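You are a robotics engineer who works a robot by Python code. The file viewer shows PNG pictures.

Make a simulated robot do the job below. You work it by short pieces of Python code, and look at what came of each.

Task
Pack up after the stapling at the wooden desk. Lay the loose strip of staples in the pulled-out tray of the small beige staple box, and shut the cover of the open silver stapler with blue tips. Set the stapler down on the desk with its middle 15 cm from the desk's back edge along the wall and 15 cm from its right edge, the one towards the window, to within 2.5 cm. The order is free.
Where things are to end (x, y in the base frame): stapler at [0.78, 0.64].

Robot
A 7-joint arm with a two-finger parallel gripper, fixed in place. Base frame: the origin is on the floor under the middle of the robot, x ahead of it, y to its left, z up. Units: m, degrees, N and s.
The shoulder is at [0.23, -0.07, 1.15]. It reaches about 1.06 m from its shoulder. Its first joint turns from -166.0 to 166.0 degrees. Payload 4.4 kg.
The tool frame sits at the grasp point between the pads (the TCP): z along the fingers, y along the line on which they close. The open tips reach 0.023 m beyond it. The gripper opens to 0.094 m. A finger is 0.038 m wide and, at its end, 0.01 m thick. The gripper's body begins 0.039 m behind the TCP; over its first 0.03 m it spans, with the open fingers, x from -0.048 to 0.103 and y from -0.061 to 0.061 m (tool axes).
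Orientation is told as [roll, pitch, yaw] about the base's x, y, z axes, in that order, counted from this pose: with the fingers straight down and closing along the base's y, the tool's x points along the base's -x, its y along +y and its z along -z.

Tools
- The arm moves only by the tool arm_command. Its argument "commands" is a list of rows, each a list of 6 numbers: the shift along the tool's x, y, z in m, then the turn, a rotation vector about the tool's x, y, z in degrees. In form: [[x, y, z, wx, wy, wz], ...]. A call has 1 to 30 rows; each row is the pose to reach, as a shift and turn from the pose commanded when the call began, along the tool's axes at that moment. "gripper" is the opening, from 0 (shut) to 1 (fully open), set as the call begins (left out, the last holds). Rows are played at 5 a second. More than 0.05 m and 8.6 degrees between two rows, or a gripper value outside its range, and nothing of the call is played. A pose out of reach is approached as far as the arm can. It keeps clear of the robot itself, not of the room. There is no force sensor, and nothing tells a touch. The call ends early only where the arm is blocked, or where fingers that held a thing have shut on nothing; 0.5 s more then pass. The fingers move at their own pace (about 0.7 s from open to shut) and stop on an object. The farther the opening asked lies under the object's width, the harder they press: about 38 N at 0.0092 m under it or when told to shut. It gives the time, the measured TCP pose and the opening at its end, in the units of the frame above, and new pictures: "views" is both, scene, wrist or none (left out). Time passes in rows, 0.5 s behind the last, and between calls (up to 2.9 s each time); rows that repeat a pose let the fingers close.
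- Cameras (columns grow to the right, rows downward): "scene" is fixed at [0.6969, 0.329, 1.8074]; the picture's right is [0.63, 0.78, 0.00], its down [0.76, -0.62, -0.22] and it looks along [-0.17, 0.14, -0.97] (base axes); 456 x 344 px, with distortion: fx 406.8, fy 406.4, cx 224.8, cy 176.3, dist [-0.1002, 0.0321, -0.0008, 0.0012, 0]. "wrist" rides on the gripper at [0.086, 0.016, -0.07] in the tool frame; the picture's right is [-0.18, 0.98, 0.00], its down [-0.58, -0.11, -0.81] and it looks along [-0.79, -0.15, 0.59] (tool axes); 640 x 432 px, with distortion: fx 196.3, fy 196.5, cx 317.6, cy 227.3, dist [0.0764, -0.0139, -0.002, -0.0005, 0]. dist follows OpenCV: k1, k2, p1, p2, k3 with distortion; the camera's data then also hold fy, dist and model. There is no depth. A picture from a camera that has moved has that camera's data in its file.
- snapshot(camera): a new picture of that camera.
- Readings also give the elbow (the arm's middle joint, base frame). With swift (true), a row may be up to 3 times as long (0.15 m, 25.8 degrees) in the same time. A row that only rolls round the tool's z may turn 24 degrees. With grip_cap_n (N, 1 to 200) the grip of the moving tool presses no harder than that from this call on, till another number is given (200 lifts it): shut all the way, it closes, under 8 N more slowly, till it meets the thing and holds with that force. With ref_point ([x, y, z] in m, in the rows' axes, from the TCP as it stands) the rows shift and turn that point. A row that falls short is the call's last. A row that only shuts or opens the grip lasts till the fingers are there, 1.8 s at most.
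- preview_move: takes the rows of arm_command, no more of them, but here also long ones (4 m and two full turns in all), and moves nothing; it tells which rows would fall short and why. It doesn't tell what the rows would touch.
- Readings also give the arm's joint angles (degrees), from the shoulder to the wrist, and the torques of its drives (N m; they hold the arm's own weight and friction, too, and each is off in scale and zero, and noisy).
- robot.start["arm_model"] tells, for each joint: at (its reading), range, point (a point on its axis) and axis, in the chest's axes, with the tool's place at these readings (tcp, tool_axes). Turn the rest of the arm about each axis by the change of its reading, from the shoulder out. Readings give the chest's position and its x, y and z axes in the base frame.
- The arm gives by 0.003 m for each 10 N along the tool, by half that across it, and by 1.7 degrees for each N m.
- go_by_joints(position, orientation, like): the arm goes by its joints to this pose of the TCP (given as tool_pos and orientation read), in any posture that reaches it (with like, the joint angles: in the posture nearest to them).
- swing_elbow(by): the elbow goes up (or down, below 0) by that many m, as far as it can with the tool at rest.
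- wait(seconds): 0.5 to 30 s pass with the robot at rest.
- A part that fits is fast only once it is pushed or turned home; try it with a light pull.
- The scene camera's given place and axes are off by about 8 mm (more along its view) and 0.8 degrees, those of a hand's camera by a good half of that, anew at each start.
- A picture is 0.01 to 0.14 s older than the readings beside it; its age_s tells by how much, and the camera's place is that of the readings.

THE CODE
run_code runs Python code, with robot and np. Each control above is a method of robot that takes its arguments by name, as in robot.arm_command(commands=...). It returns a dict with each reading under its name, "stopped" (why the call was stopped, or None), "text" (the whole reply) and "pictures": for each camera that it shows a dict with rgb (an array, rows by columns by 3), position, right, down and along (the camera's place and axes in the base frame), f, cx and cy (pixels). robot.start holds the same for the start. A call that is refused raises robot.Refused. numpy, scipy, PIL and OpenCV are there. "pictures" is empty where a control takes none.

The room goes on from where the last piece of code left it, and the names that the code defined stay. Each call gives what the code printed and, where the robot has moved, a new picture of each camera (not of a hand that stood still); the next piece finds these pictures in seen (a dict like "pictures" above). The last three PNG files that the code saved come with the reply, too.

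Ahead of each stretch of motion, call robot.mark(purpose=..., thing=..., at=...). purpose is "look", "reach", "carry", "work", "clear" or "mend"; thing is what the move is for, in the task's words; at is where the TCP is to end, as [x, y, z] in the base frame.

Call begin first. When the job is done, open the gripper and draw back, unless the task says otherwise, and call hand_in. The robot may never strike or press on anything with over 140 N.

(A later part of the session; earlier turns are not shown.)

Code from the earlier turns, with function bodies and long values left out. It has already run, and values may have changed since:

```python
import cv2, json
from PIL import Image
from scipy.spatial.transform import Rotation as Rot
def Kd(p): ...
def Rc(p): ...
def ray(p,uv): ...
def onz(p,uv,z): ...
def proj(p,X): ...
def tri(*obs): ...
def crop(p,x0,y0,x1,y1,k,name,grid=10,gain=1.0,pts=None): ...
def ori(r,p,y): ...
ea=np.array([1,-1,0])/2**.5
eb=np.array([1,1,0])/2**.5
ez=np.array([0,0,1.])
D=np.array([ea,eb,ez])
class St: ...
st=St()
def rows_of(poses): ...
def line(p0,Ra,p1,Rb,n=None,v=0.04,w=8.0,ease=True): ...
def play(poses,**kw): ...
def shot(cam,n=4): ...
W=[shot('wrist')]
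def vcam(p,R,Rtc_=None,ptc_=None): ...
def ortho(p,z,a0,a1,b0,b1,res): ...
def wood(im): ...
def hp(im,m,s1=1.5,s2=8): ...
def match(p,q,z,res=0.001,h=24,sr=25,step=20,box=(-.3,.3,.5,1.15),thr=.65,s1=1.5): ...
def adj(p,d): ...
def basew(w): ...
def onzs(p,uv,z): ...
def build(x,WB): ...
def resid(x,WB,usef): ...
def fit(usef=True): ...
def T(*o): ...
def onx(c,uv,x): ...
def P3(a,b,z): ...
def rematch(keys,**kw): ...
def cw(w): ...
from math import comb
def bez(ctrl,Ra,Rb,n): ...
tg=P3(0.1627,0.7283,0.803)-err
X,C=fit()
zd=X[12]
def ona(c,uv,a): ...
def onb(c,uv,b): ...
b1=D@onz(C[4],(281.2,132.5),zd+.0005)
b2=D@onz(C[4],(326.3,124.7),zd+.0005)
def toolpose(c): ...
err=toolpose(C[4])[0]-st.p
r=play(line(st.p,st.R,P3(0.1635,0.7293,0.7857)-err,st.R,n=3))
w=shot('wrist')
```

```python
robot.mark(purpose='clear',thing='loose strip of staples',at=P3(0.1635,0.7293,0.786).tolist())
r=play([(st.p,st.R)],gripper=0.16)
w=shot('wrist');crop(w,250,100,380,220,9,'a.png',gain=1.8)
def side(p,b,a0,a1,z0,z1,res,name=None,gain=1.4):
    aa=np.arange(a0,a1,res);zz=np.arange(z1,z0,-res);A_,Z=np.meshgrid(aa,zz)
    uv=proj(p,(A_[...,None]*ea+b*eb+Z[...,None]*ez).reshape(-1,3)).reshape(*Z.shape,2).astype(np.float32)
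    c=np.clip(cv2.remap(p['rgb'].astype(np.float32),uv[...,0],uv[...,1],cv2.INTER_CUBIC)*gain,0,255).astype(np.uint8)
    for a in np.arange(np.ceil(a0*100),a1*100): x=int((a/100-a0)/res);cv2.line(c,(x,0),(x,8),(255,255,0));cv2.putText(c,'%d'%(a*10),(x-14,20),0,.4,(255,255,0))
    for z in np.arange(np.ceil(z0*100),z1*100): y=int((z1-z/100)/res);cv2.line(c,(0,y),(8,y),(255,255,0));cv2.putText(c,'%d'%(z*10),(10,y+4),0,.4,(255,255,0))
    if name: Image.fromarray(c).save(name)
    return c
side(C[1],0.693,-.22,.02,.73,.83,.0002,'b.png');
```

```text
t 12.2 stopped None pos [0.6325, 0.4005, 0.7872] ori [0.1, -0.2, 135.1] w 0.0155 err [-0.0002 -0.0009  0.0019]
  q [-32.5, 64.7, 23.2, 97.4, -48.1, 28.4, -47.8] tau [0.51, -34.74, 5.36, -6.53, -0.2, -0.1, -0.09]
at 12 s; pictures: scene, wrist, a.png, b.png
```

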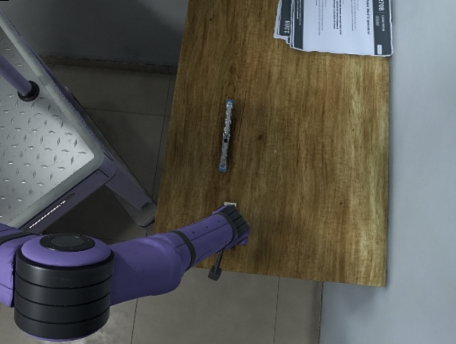

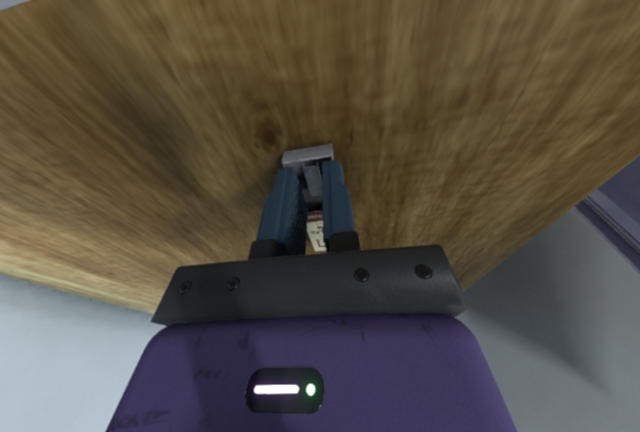

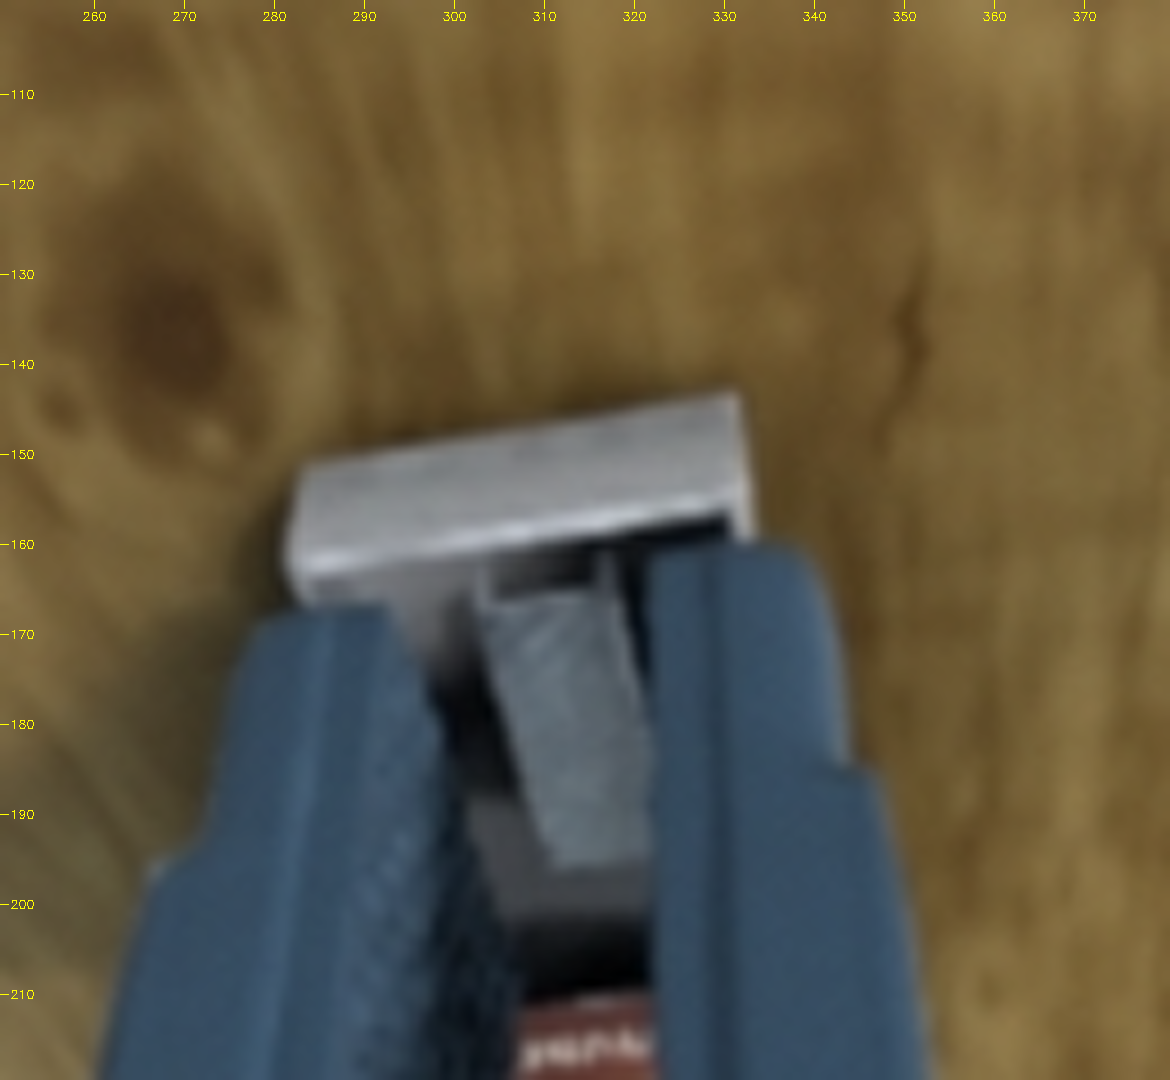

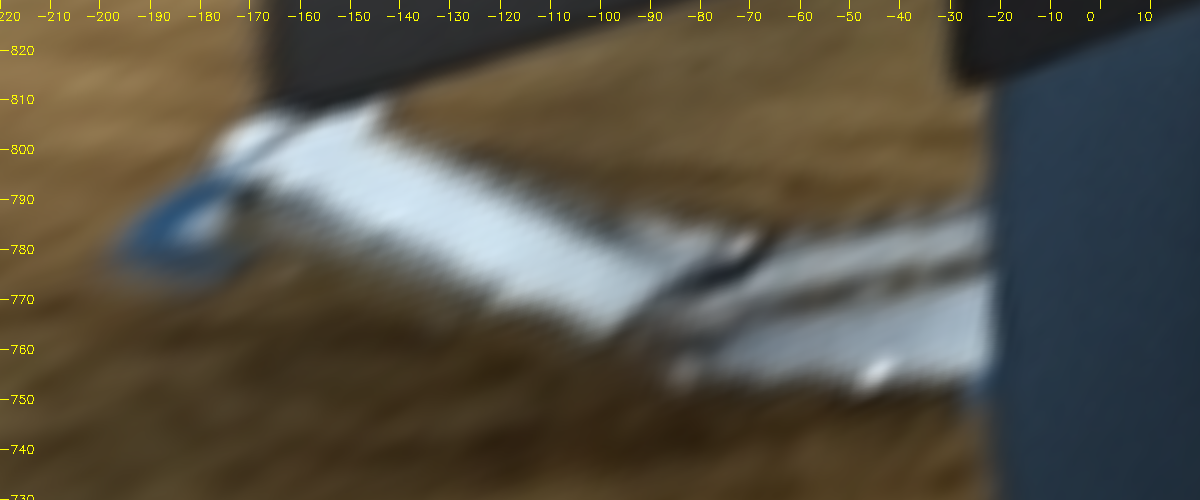

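```python
err=np.array([-0.0005,-0.0012,0.0009])
robot.mark(purpose='reach',thing='cover of the stapler',at=P3(-0.19,0.70,0.80).tolist())
tg=P3(-0.045,0.705,0.848)-err
r=play(bez([st.p,st.p+ez*.06,tg+ea*.1,tg],st.R,ori(0,0,135),9),gripper=0.6)
W.append(shot('wrist'));C[5]=cw(W[5])
print(D@np.array(r['tool_pos']))
crop(W[5],0,0,640,432,2,'a.png',grid=50,gain=1.3)
crop(W[5],260,60,370,260,7,'b.png',gain=1.1)
rematch([('S',5),(2,5),(1,5)])
X,C=fit();zd=X[12]
```

```text
t 14.6 stopped None pos [0.4667, 0.5311, 0.8476] ori [0.3, -0.2, 135.1] w 0.0568 err [-0.0005 -0.0004  0.0005]
  q [-49.7, 60.7, 27.1, 95.1, -43.0, 35.2, -34.0] tau [1.13, -35.61, 5.99, -7.1, -0.15, 0.03, -0.11]
[-0.0455  0.7056  0.8476]
('S', 5) 132 [ 0.9664 -0.0006 -0.    ] [0.0003 0.0001]
(2, 5) 86 [ 0.9527 -0.0007 -0.    ] [0.0002 0.0002]
(1, 5) 20 [ 0.9907 -0.0001 -0.0001] [0.0004 0.    ]
wrist [ 0.0007  0.0036 -0.0037] [-0.283  -0.1144 -0.3207] scene [ 0.0073 -0.0037  0.008 ] [ 0.2579  0.0763 -0.4058] z [0.7505 0.0183 0.0012 0.0231] sdz 0.0008258380879283834 med 0.09329154326429992
at 15 s; pictures: scene, wrist, a.png, b.png
```

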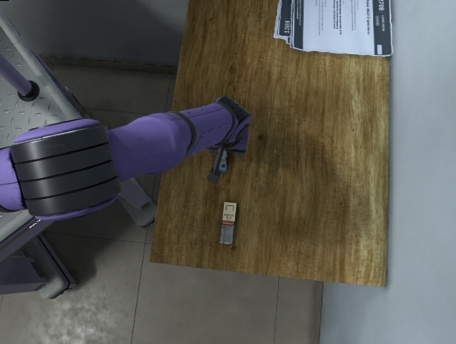

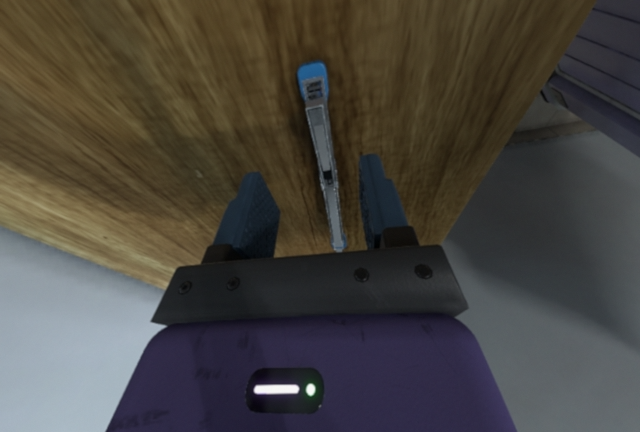

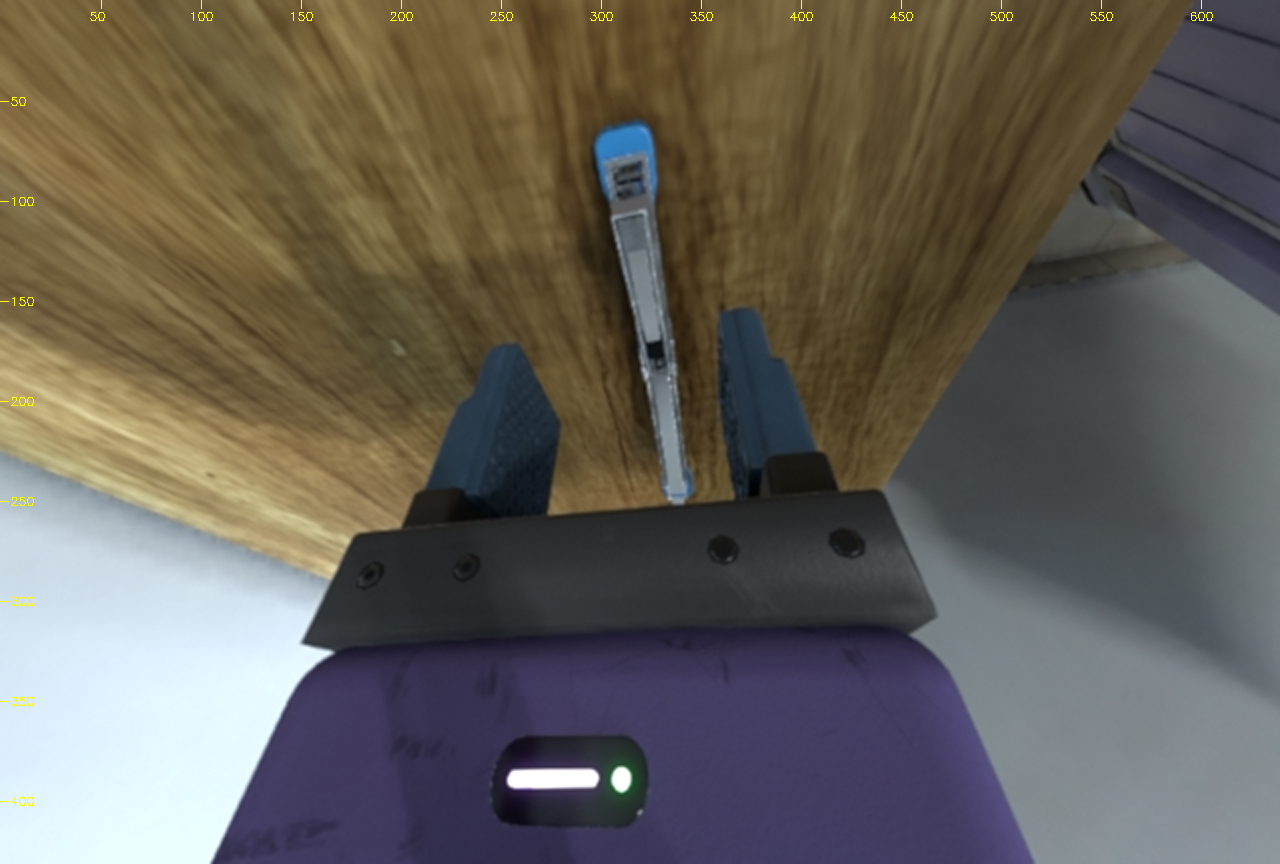

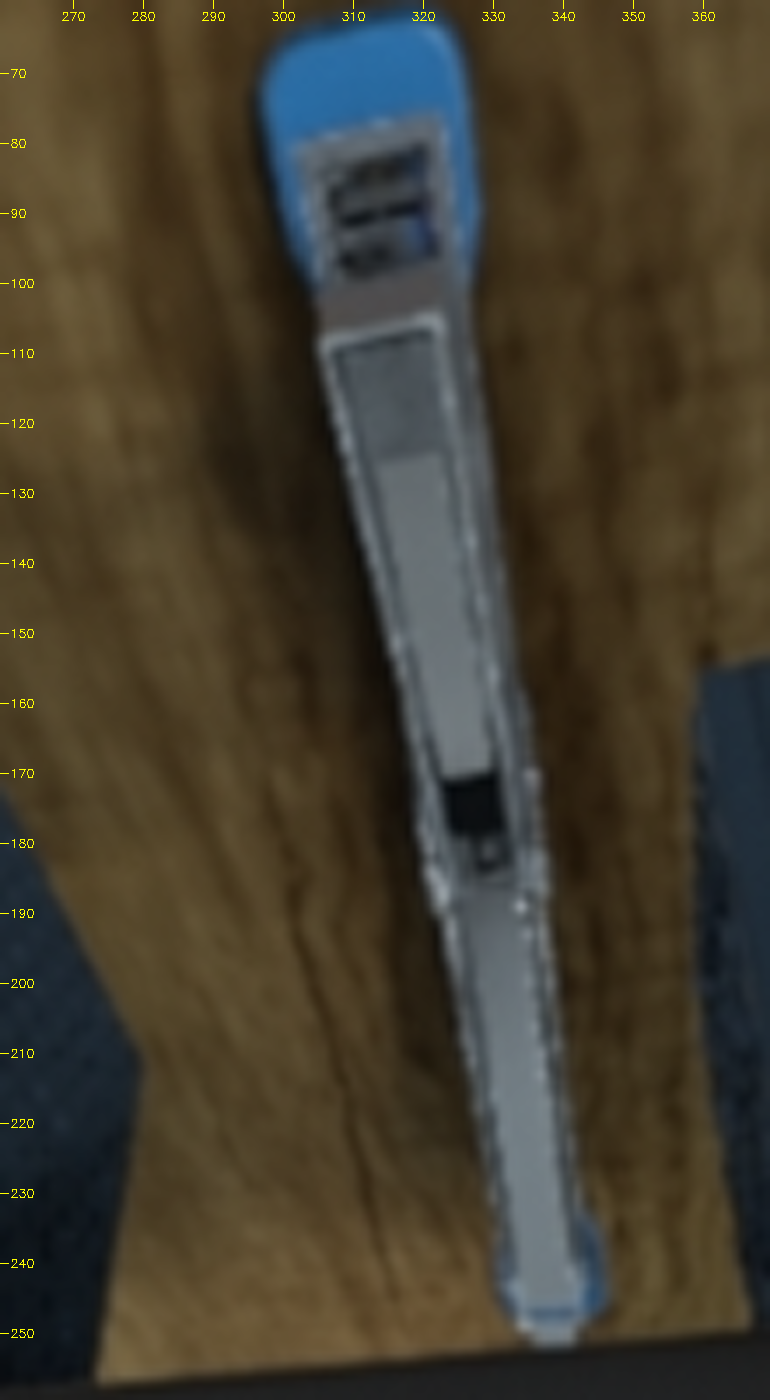

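```python
print('mag front top L',T((5,(305.5,108)),(2,(227.3,216.8))))
print('mag front top R',T((5,(322.8,104.8)),(2,(238,215.5))))
print('mag front bot L',T((5,(305.5,101)),(2,(228,211.3))))
print('anvil plate L',T((5,(302,80)),(2,(227,195.5)),(3,(212.5,241.5))))
print('anvil plate R',T((5,(322.7,76)),(2,(241,194.3))))
print('pusher',T((5,(327,175)),('S',(225.1,140)),(1,(398,218.7))))
print('blade',T((5,(337.7,251.5)),('S',(229,104)),(1,(441,245))))
print('blue tip',T(('S',(229.5,98.9)),(1,(446.5,239))))
print('base tip',D@onz(C[5],(311,62.7),.755))
for z in (.76,.765,.77): print(z,D@onz(C[5],(337.3,183),z),D@onz(C[5],(321,187),z),D@onz(C[5],(329.5,186),z),D@onz(C[5],(335.5,170),z))
crop(W[5],305,155,355,205,20,'a.png',gain=1.5,grid=5)
Image.fromarray(np.clip(np.hstack([ortho(C[k],.766,-.13,.01,.68,.72,.00013) for k in ('S',5,1)])*1.3,0,255).astype(np.uint8)).save('b.png')
```

```text
mag front top L (array([-0.0176,  0.7054,  0.7795]), [[-0.0, -0.0], [0.0, 0.0]])
mag front top R (array([-0.018 ,  0.6939,  0.7791]), [[-0.1, -0.1], [0.1, 0.0]])
mag front bot L (array([-0.016 ,  0.7052,  0.7735]), [[-0.1, -0.2], [0.1, 0.1]])
anvil plate L (array([-0.0098,  0.7067,  0.7571]), [[-0.1, -0.3], [0.7, 0.5], [-0.8, -0.4]])
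anvil plate R (array([-0.0107,  0.6925,  0.756 ]), [[-0.0, -0.0], [0.0, 0.0]])
pusher (array([-0.0845,  0.6997,  0.7666]), [[0.6, 0.1], [0.1, -0.0], [-0.2, -0.0]])
blade (array([-0.1752,  0.6994,  0.8008]), [[1.1, -0.7], [-0.1, -0.5], [-1.3, 0.4]])
blue tip (array([-0.1983,  0.6976,  0.781 ]), [[-0.5, -0.5], [-1.1, 0.0]])
base tip [-0.0029  0.6989  0.755 ]
0.76 [-0.1019  0.6916  0.76  ] [-0.1043  0.7095  0.76  ] [-0.1046  0.7003  0.76  ] [-0.0851  0.6917  0.76  ]
0.765 [-0.0975  0.6914  0.765 ] [-0.0997  0.7088  0.765 ] [-0.1     0.6998  0.765 ] [-0.0811  0.6915  0.765 ]
0.77 [-0.093   0.6913  0.77  ] [-0.0952  0.7081  0.77  ] [-0.0955  0.6994  0.77  ] [-0.0772  0.6914  0.77  ]
at 15 s; pictures: a.png, b.png
```

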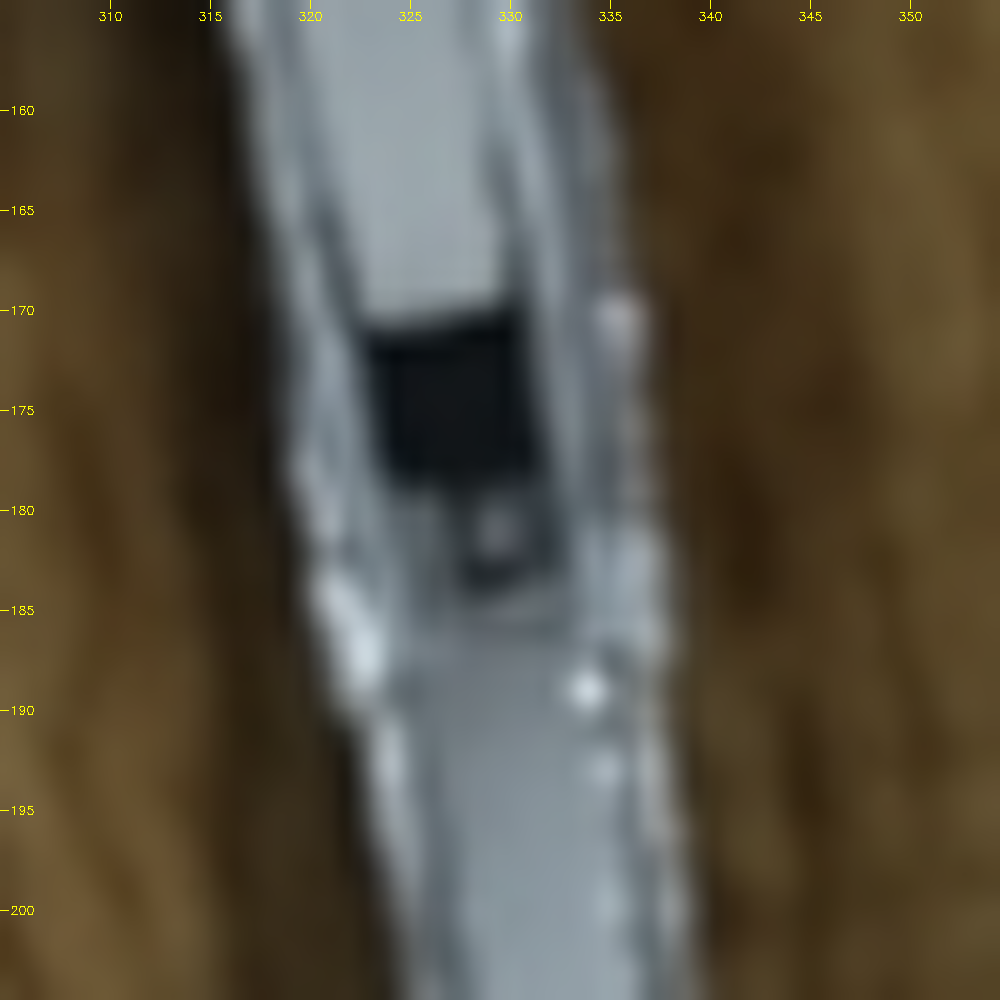

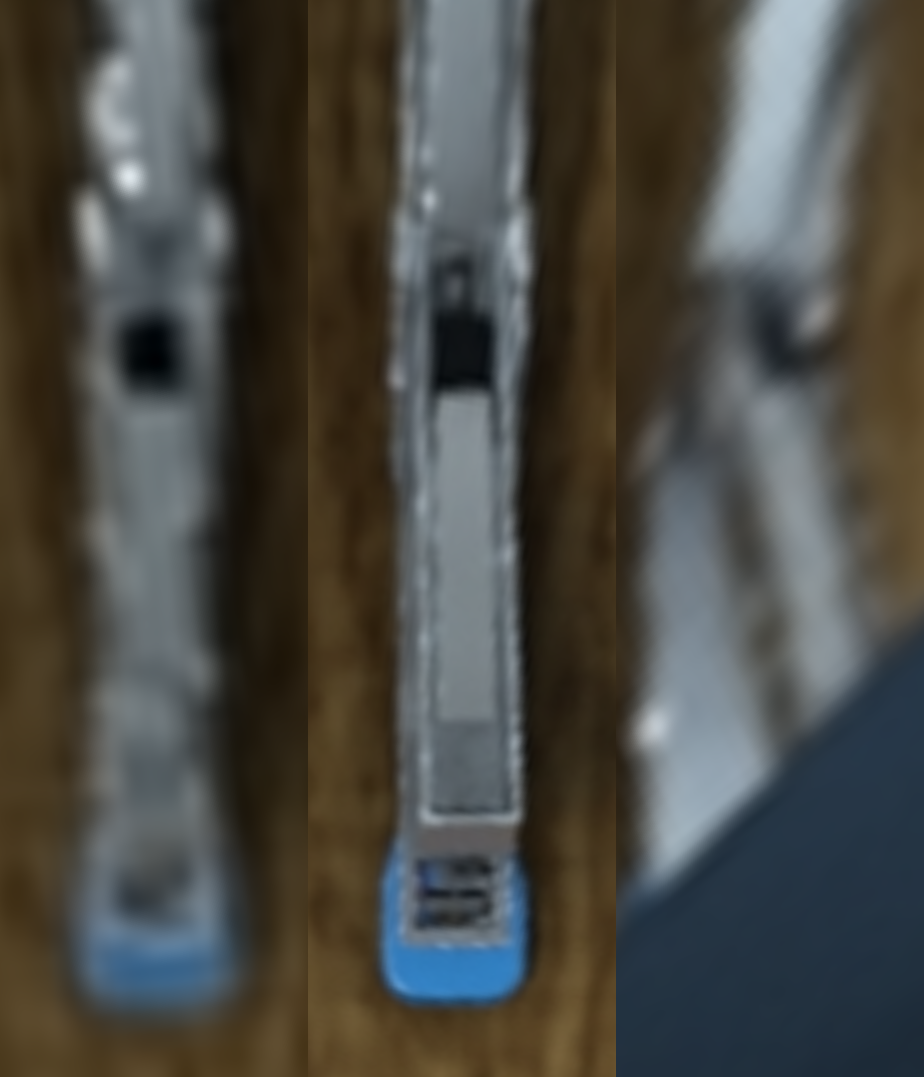

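```python
Rv=ori(0,0,135)
def Rt(th): return Rot.from_rotvec(eb*np.radians(th)).as_matrix()@Rv
H=P3(-0.099,0.6997,0.765); cap=P3(-0.188,0.6997,0.783); gp=np.array([-0.005,0,0.011])
def swing(phi,th): 
    R=Rt(th); return H+Rot.from_rotvec(eb*np.radians(phi)).apply(cap-H)-R@gp-err,R
g0,Rg=swing(0,-50)
pre=g0+ez*0.05
seq=bez([st.p,st.p-ea*.06+ez*.01,pre+ez*.02+ea*.02,pre],st.R,Rg,8)+[(g0,Rg)]+[swing(f,-50+f) for f in range(8,89,8)]+[swing(88+i*7,38-i*38/8) for i in range(1,9)]
pv=robot.preview_move(commands=rows_of(seq));print(pv)
for p,R in seq: print(D@p, (p+R@np.array([-.019,0,.023]))[2].round(3),(p+R@np.array([.019,0,.023]))[2].round(3),(p+R@np.array([-.048,0,-.039]))[2].round(3),(p+R@np.array([.103,0,-.039]))[2].round(3))
```

```text
{'stopped': None, 'text': 'every row is in reach', 'every row is in reach': '', 'pictures': {}}
[-0.0683  0.706   0.8506] 0.826 0.829 0.886 0.898
[-0.0912  0.7054  0.8535] 0.827 0.834 0.883 0.911
[-0.1135  0.7045  0.8555] 0.828 0.839 0.878 0.924
[-0.1346  0.7036  0.8563] 0.827 0.843 0.871 0.935
[-0.1538  0.7026  0.8557] 0.826 0.846 0.863 0.944
[-0.1705  0.7017  0.8535] 0.824 0.848 0.853 0.949
[-0.1841  0.7011  0.8493] 0.82 0.847 0.843 0.95
[-0.1937  0.7009  0.843 ] 0.814 0.843 0.831 0.947
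[-0.1937  0.7009  0.793 ] 0.764 0.793 0.781 0.897
[-0.1888  0.7009  0.8058] 0.776 0.801 0.803 0.904
[-0.1821  0.7009  0.8178] 0.788 0.809 0.823 0.908
[-0.1738  0.7009  0.8288] 0.8 0.816 0.843 0.909
[-0.1641  0.7009  0.8385] 0.811 0.823 0.861 0.907
[-0.1531  0.7009  0.8468] 0.821 0.827 0.877 0.903
[-0.1411  0.7009  0.8535] 0.83 0.831 0.891 0.896
[-0.1282  0.7009  0.8584] 0.837 0.834 0.902 0.886
[-0.1148  0.7009  0.8614] 0.844 0.835 0.911 0.874
[-0.1011  0.7009  0.8626] 0.848 0.834 0.917 0.86
[-0.0874  0.7009  0.8619] 0.851 0.832 0.92 0.844
[-0.0739  0.7009  0.8593] 0.853 0.829 0.92 0.827
[-0.0636  0.7009  0.8577] 0.849 0.828 0.917 0.834
[-0.0537  0.7009  0.8547] 0.844 0.825 0.912 0.84
[-0.0445  0.7009  0.8504] 0.837 0.822 0.905 0.845
[-0.036   0.7009  0.845 ] 0.829 0.817 0.897 0.848
[-0.0284  0.7009  0.8384] 0.821 0.811 0.888 0.851
[-0.0218  0.7009  0.8307] 0.811 0.805 0.877 0.852
[-0.0162  0.7009  0.8222] 0.801 0.798 0.865 0.853
[-0.0119  0.7009  0.8129] 0.79 0.79 0.852 0.852
at 15 s; pictures: scene, wrist
```

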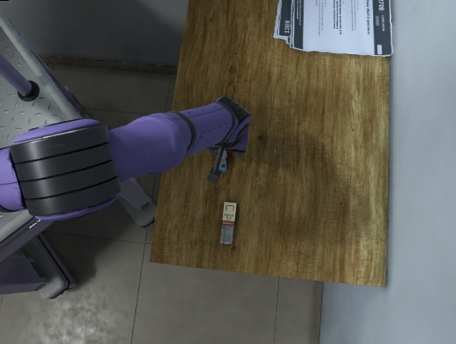

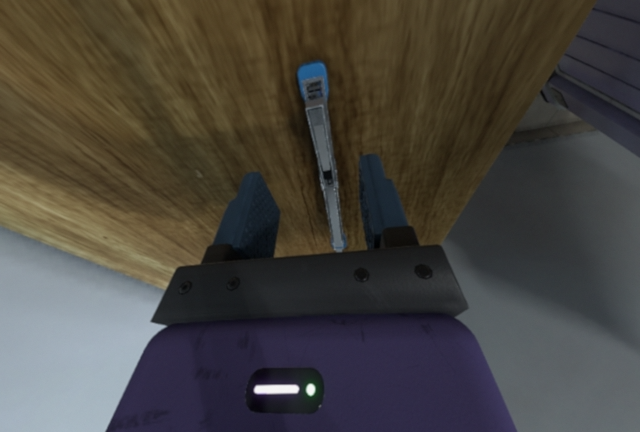

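```python
pre=g0+ez*0.033
robot.mark(purpose='reach',thing='cover of the stapler',at=(g0+err).tolist())
r=play(bez([st.p,st.p-ea*.06+ez*.005,pre+ez*.025+ea*.02,pre],st.R,Rg,8),gripper=0.48)
W.append(shot('wrist'));C[6]=cw(W[6])
print(D@np.array(r['tool_pos']))
crop(W[6],0,0,640,432,2,'a.png',grid=50,gain=1.3)
rematch([('S',6),(5,6)])
X,C=fit();zd=X[12]
crop(W[6],250,0,370,230,6,'b.png',gain=1.3)
```

```text
t 16.7 stopped None pos [0.3576, 0.6312, 0.8261] ori [0.2, 50.1, 135.0] w 0.0446 err [-0.001  -0.0014  0.0001]
  q [-82.7, 80.1, 11.6, 53.4, -44.8, 90.4, -28.2] tau [1.49, -41.64, 1.26, -10.09, -0.82, 0.78, -0.08]
[-0.1935  0.6992  0.8261]
('S', 6) 169 [ 0.9764 -0.0009 -0.0008] [0.0002 0.0003]
(5, 6) 83 [ 0.9725 -0.0009 -0.0009] [0.0002 0.0003]
wrist [ 0.0007  0.0035 -0.0032] [-0.275  -0.0957 -0.3485] scene [ 0.0073 -0.0036  0.0085] [ 0.2622  0.0731 -0.4355] z [0.75   0.0184 0.0011 0.0233] sdz 0.00046905884356859465 med 0.08508735290500562
at 17 s; pictures: scene, wrist, a.png, b.png
```

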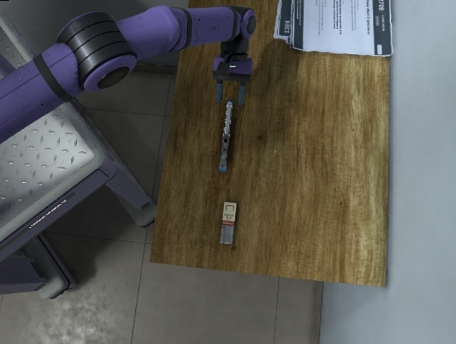

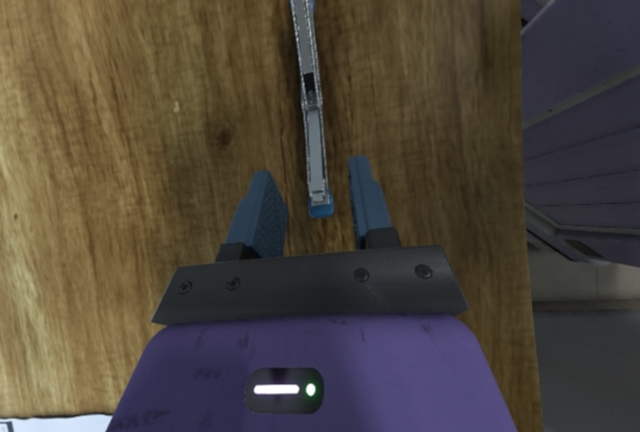

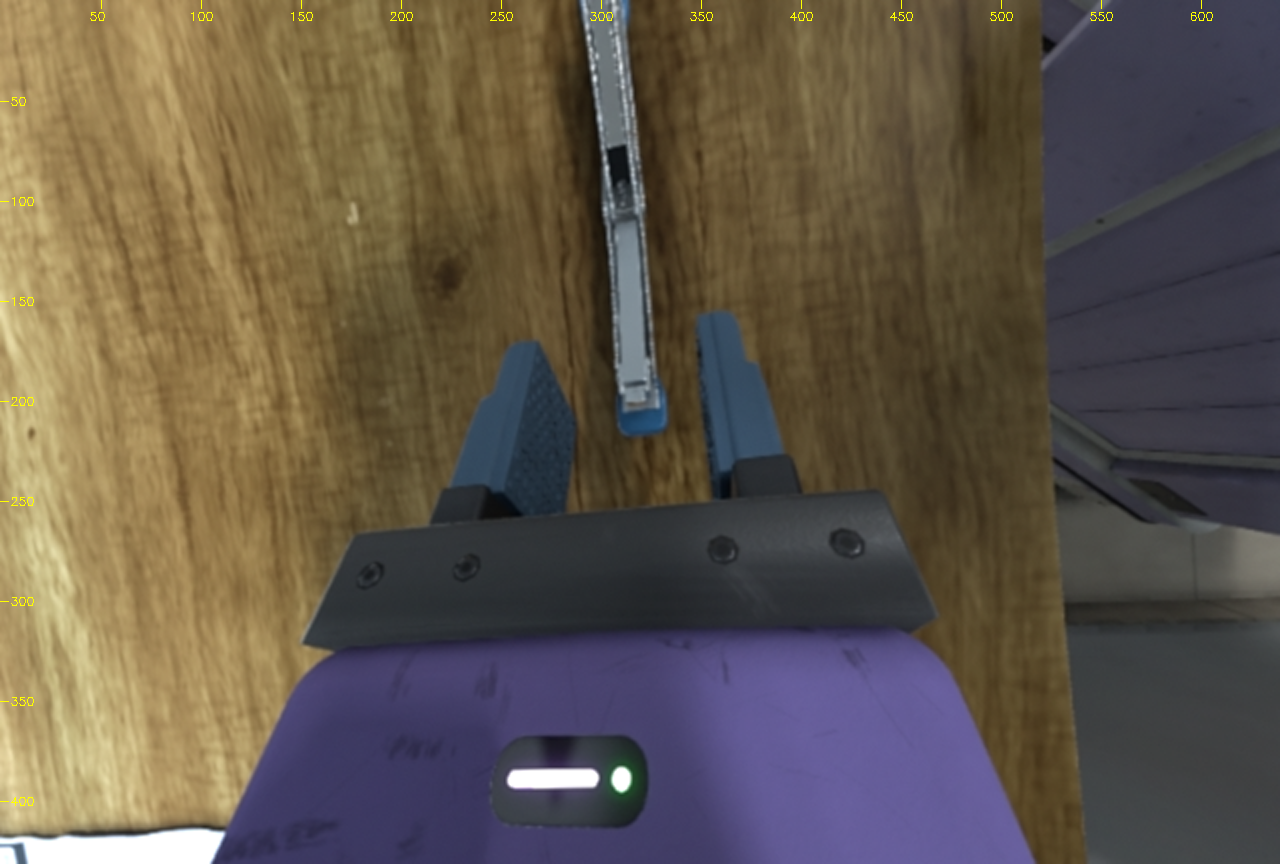

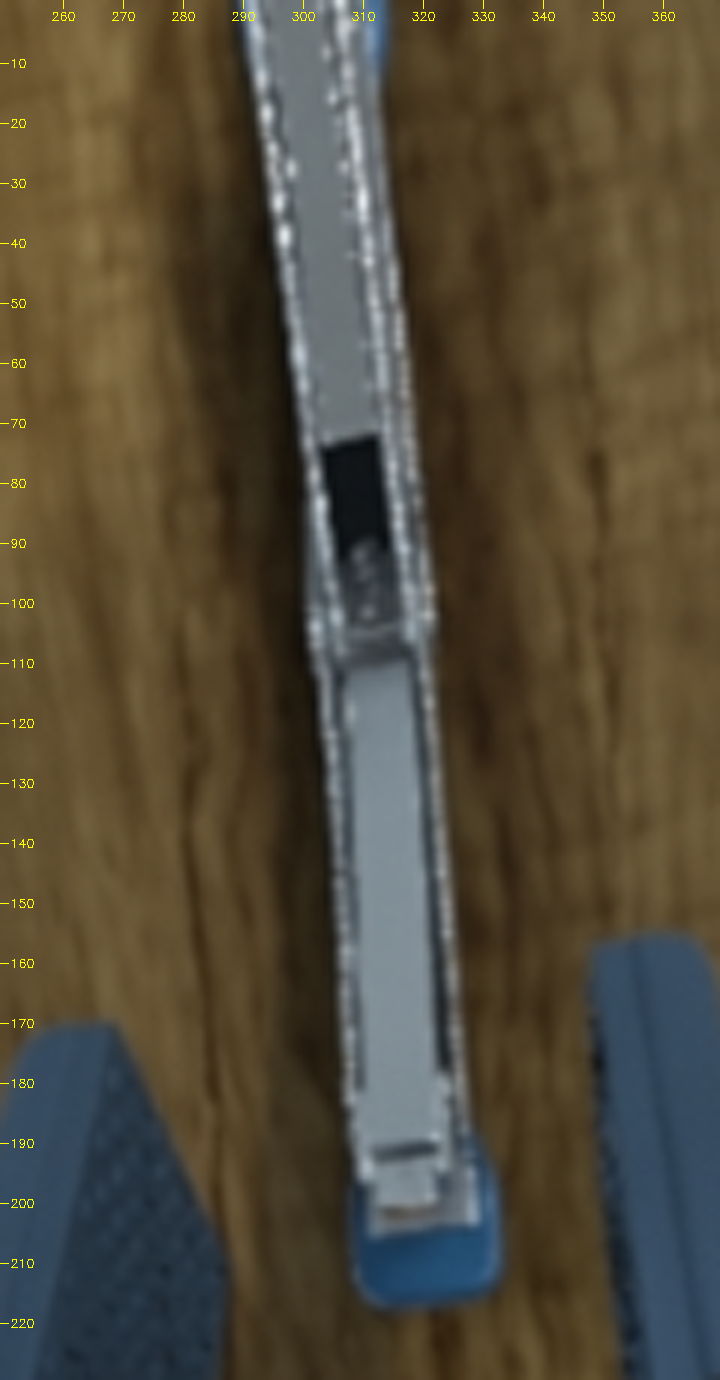

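```python
print('blade',T((6,(317.3,200.3)),(1,(441,245)),(5,(337.7,251.5))))
print('blue tip',T((6,(321,217)),(1,(446.5,239))))
print('blue side R',T((6,(333,205)),(5,(346,242)),(1,(442,235))))
print('pin R',T((6,(321.5,101.5)),(5,(337.3,183))))
print('pin L',T((6,(301.5,104)),(5,(321,187))))
print('pin mid',T((6,(311.5,104.5)),(5,(329.5,184.5))))
print('pusher front',T((6,(307.7,73)),(5,(326.7,171))))
print('mag front top L',T((5,(305.5,108)),(2,(227.3,216.8))))
print('mag front top R',T((5,(322.8,104.8)),(2,(238,215.5))))
for uv in [(308.3,208),(333,205),(321,217),(329,189)]: print(D@onz(C[6],uv,.78))
for uv,z in [((307.5,180),.793),((327,178),.793),((304,120),.771),((321.7,118),.771)]: print(D@onz(C[6],uv,z))
p_,R_=toolpose(C[6]);print(D@p_,D@st.p,Rot.from_matrix(R_@st.R.T).as_rotvec(degrees=True)@D.T)
crop(W[6],285,70,340,125,18,'a.png',gain=1.5,grid=5)
side(C[1],0.692,-.21,.0,.74,.82,.00016,'b.png',gain=1.2);
```

```text
blade (array([-0.1827,  0.7006,  0.7967]), [[-1.2, -0.0], [0.2, 0.0], [0.5, -0.2]])
blue tip (array([-0.1965,  0.6977,  0.7823]), [[3.4, 1.1], [-1.6, 0.6]])
blue side R (array([-0.1859,  0.6906,  0.7797]), [[-1.1, -1.0], [-0.9, -1.4], [1.9, 0.5]])
pin R (array([-0.0992,  0.6914,  0.7627]), [[-0.0, 0.0], [0.0, -0.0]])
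pin L (array([-0.0992,  0.7084,  0.7651]), [[-0.2, 0.0], [0.2, -0.0]])
pin mid (array([-0.0998,  0.6998,  0.7626]), [[0.3, -0.0], [-0.2, 0.0]])
pusher front (array([-0.0786,  0.6997,  0.7673]), [[0.1, -0.0], [-0.1, 0.0]])
mag front top L (array([-0.0177,  0.7053,  0.779 ]), [[-0.0, -0.0], [0.0, 0.0]])
mag front top R (array([-0.018 ,  0.6938,  0.7786]), [[-0.1, -0.1], [0.1, 0.0]])
[-0.1868  0.7102  0.78  ]
[-0.1869  0.6898  0.78  ]
[-0.1953  0.7006  0.78  ]
[-0.1738  0.6916  0.78  ]
[-0.1669  0.7058  0.793 ]
[-0.1674  0.6913  0.793 ]
[-0.1147  0.7067  0.771 ]
[-0.1158  0.692   0.771 ]
[-0.1938  0.6992  0.8266] [-0.1937  0.7009  0.826 ] [-0.1049 -0.1207 -0.0211]
at 17 s; pictures: a.png, b.png
```

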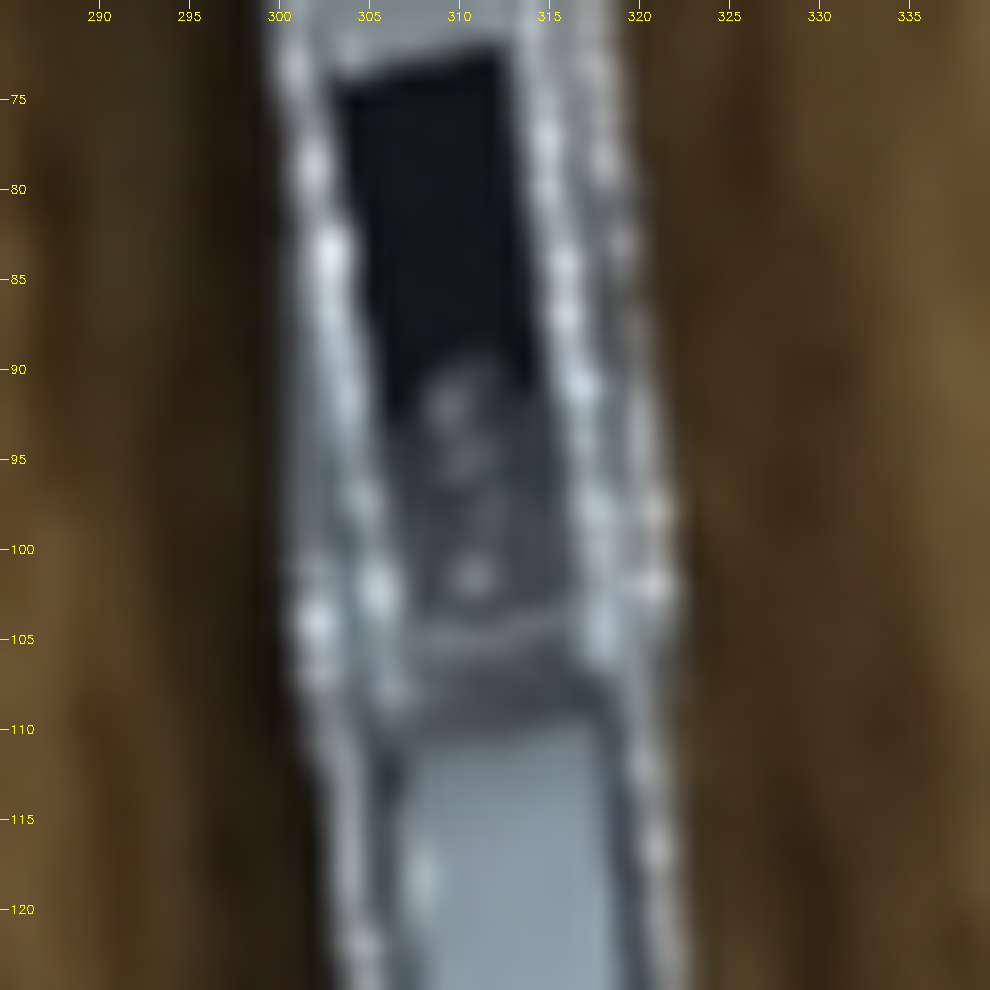

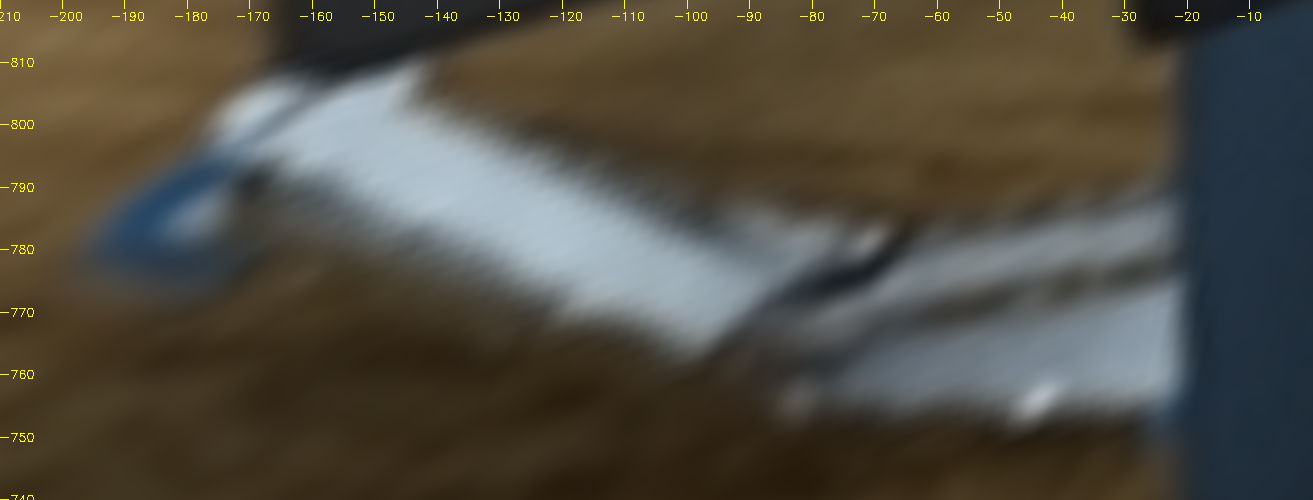

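```python
H=P3(-0.0995,0.6997,0.762); cap=P3(-0.185,0.6997,0.7785); gp=np.array([-0.005,0,0.010])
err=P3(0,-0.0016,0.0005)
g0,Rg=swing(0,-50)
robot.mark(purpose='reach',thing='cover of the stapler',at=(g0+err).tolist())
r=play(line(st.p,st.R,g0,Rg,n=4),gripper=0.35)
w=shot('wrist');crop(w,250,0,380,260,5,'a.png',gain=1.3)
if not r['stopped']:
    r=play([(st.p,st.R)],gripper=0.0,grip_cap_n=4)
    W.append(shot('wrist'));C[7]=cw(W[7]);crop(W[7],250,0,380,260,5,'b.png',gain=1.3)
```

```text
t 17.8 stopped None pos [0.3614, 0.6291, 0.7876] ori [-0.2, 50.2, 134.8] w 0.0346 err [-0.0005 -0.0008 -0.0007]
  q [-82.9, 84.2, 11.1, 50.2, -45.1, 89.3, -28.0] tau [0.84, -42.16, 1.55, -9.58, -0.73, 0.7, -0.05]
t 19.2 stopped None pos [0.3612, 0.6289, 0.7876] ori [0.2, 50.2, 135.2] w 0.0195 err [-0.0007 -0.001  -0.0007]
  q [-82.9, 84.2, 11.1, 50.1, -45.0, 89.4, -28.3] tau [0.18, -41.42, 1.97, -10.1, -0.72, 0.63, -0.06]
at 19 s; pictures: scene, wrist, a.png, b.png
```

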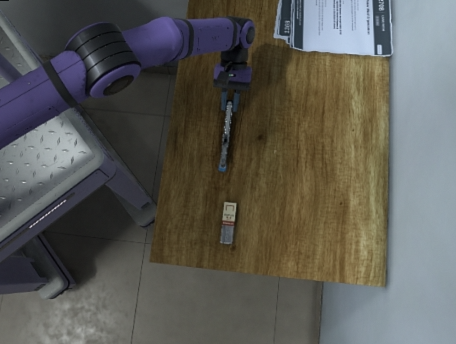

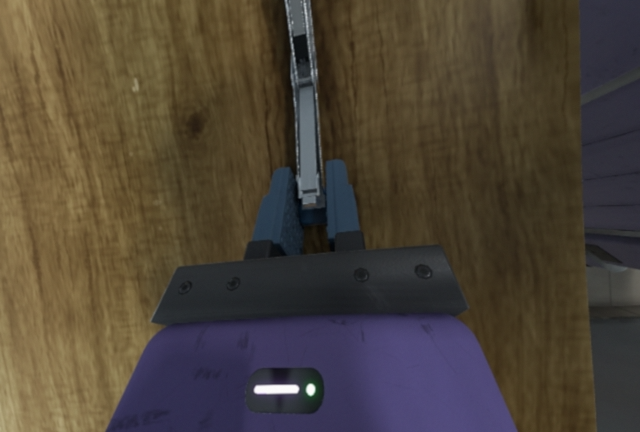

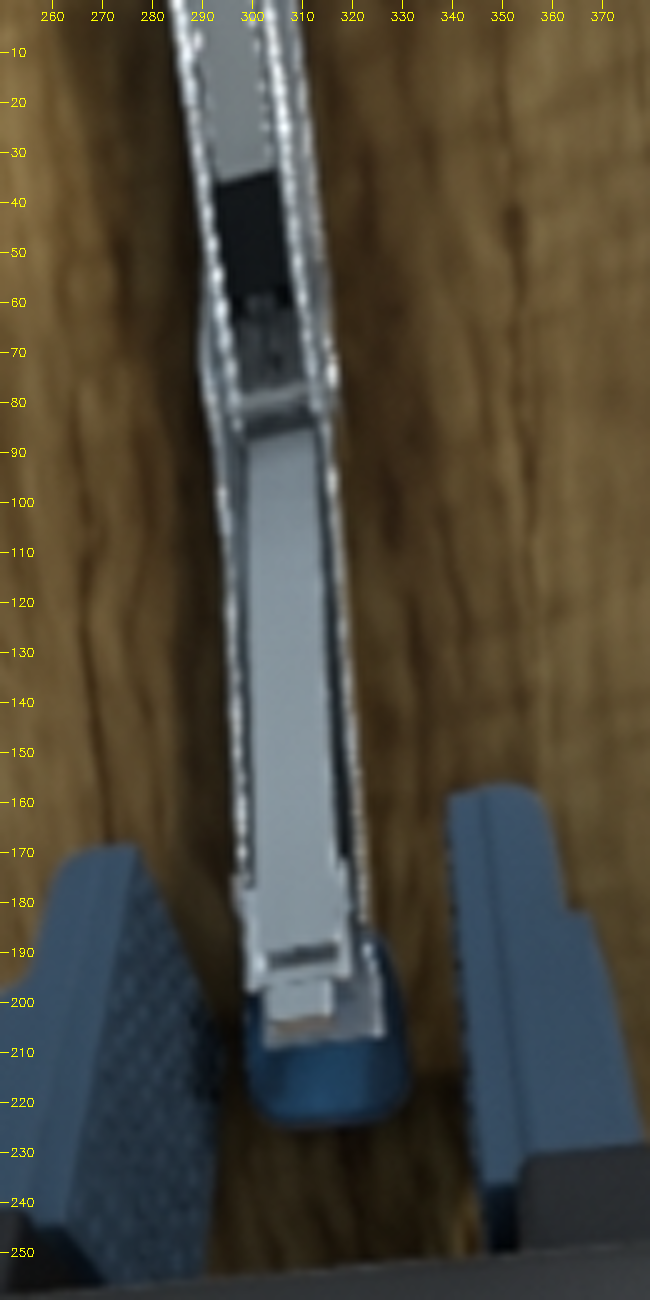

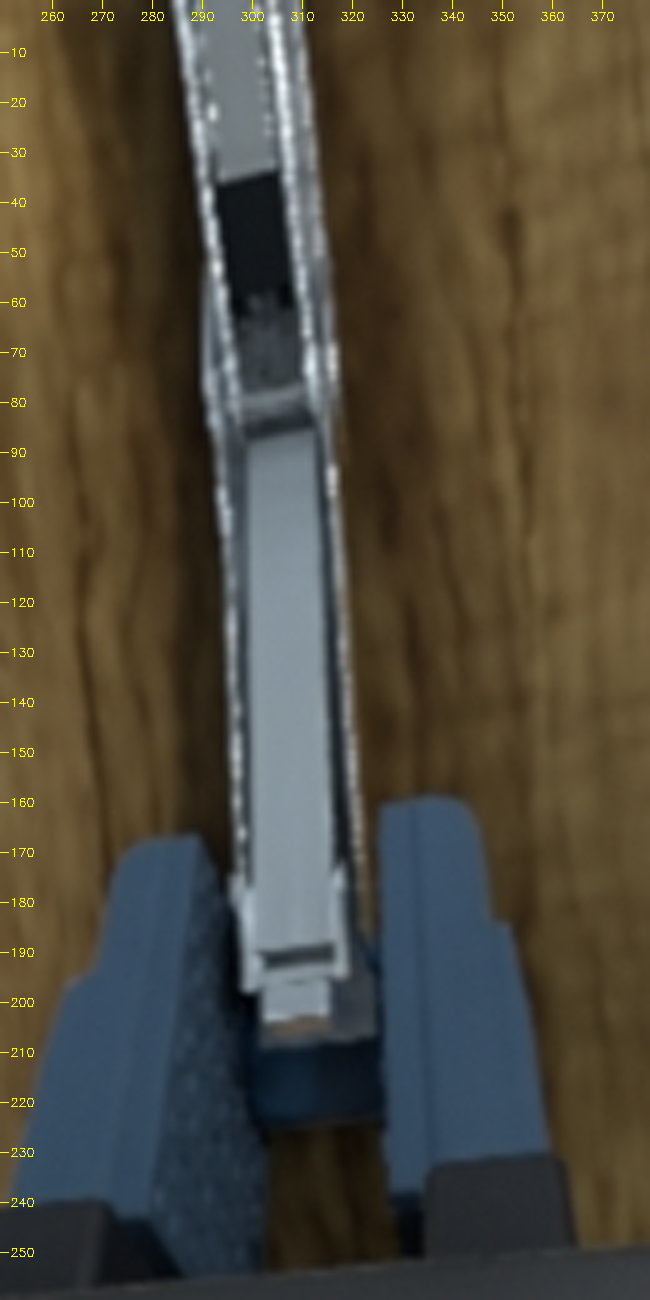

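```python
rematch([('S',7)]);X,C=fit();zd=X[12]
print('pin mid',T((6,(311.5,104.5)),(5,(329.5,184.5)),(7,(304.2,79.3))))
print('pin dark',T((6,(311.8,107.5)),(7,(304.8,84))))
print(D@(toolpose(C[7])[0]-st.p))
robot.mark(purpose='work',thing='cover of the stapler',at=(swing(146,0)[0]+err).tolist())
n=14;f=lambda t:0.7*t+0.3*(3*t*t-2*t**3)
r=play([swing(90*f(i/n),-50+90*f(i/n)) for i in range(1,n+1)])
W.append(shot('wrist'));C[8]=cw(W[8])
crop(W[8],0,0,640,432,2,'a.png',grid=50,gain=1.3)
crop(W[8],250,0,380,260,5,'b.png',gain=1.3)
```

```text
('S', 7) 115 [0.9673 0.0001 0.0003] [0.0001 0.0002]
wrist [ 0.0007  0.0036 -0.0033] [-0.2658 -0.1066 -0.3427] scene [ 0.0068 -0.0035  0.0084] [ 0.2648  0.1025 -0.4237] z [0.7501 0.0184 0.0012 0.0233] sdz 0.00040806627883069996 med 0.08456192336050962
pin mid (array([-0.0999,  0.6998,  0.7625]), [[0.4, 0.1], [-0.1, 0.0], [-0.3, -0.2]])
pin dark (array([-0.0979,  0.7009,  0.7545]), [[0.2, -0.1], [-0.3, 0.1]])
[-0.0002 -0.0013 -0.    ]
t 22.5 stopped None pos [0.4434, 0.547, 0.8537] ori [0.3, -40.1, 135.0] w 0.0195 err [-0.0011 -0.0003  0.0023]
  q [-24.4, 76.3, 53.5, 99.8, -38.8, 18.4, -54.4] tau [0.45, -32.33, 10.74, -3.8, -0.06, -0.42, -0.01]
at 22 s; pictures: scene, wrist, a.png, b.png
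```

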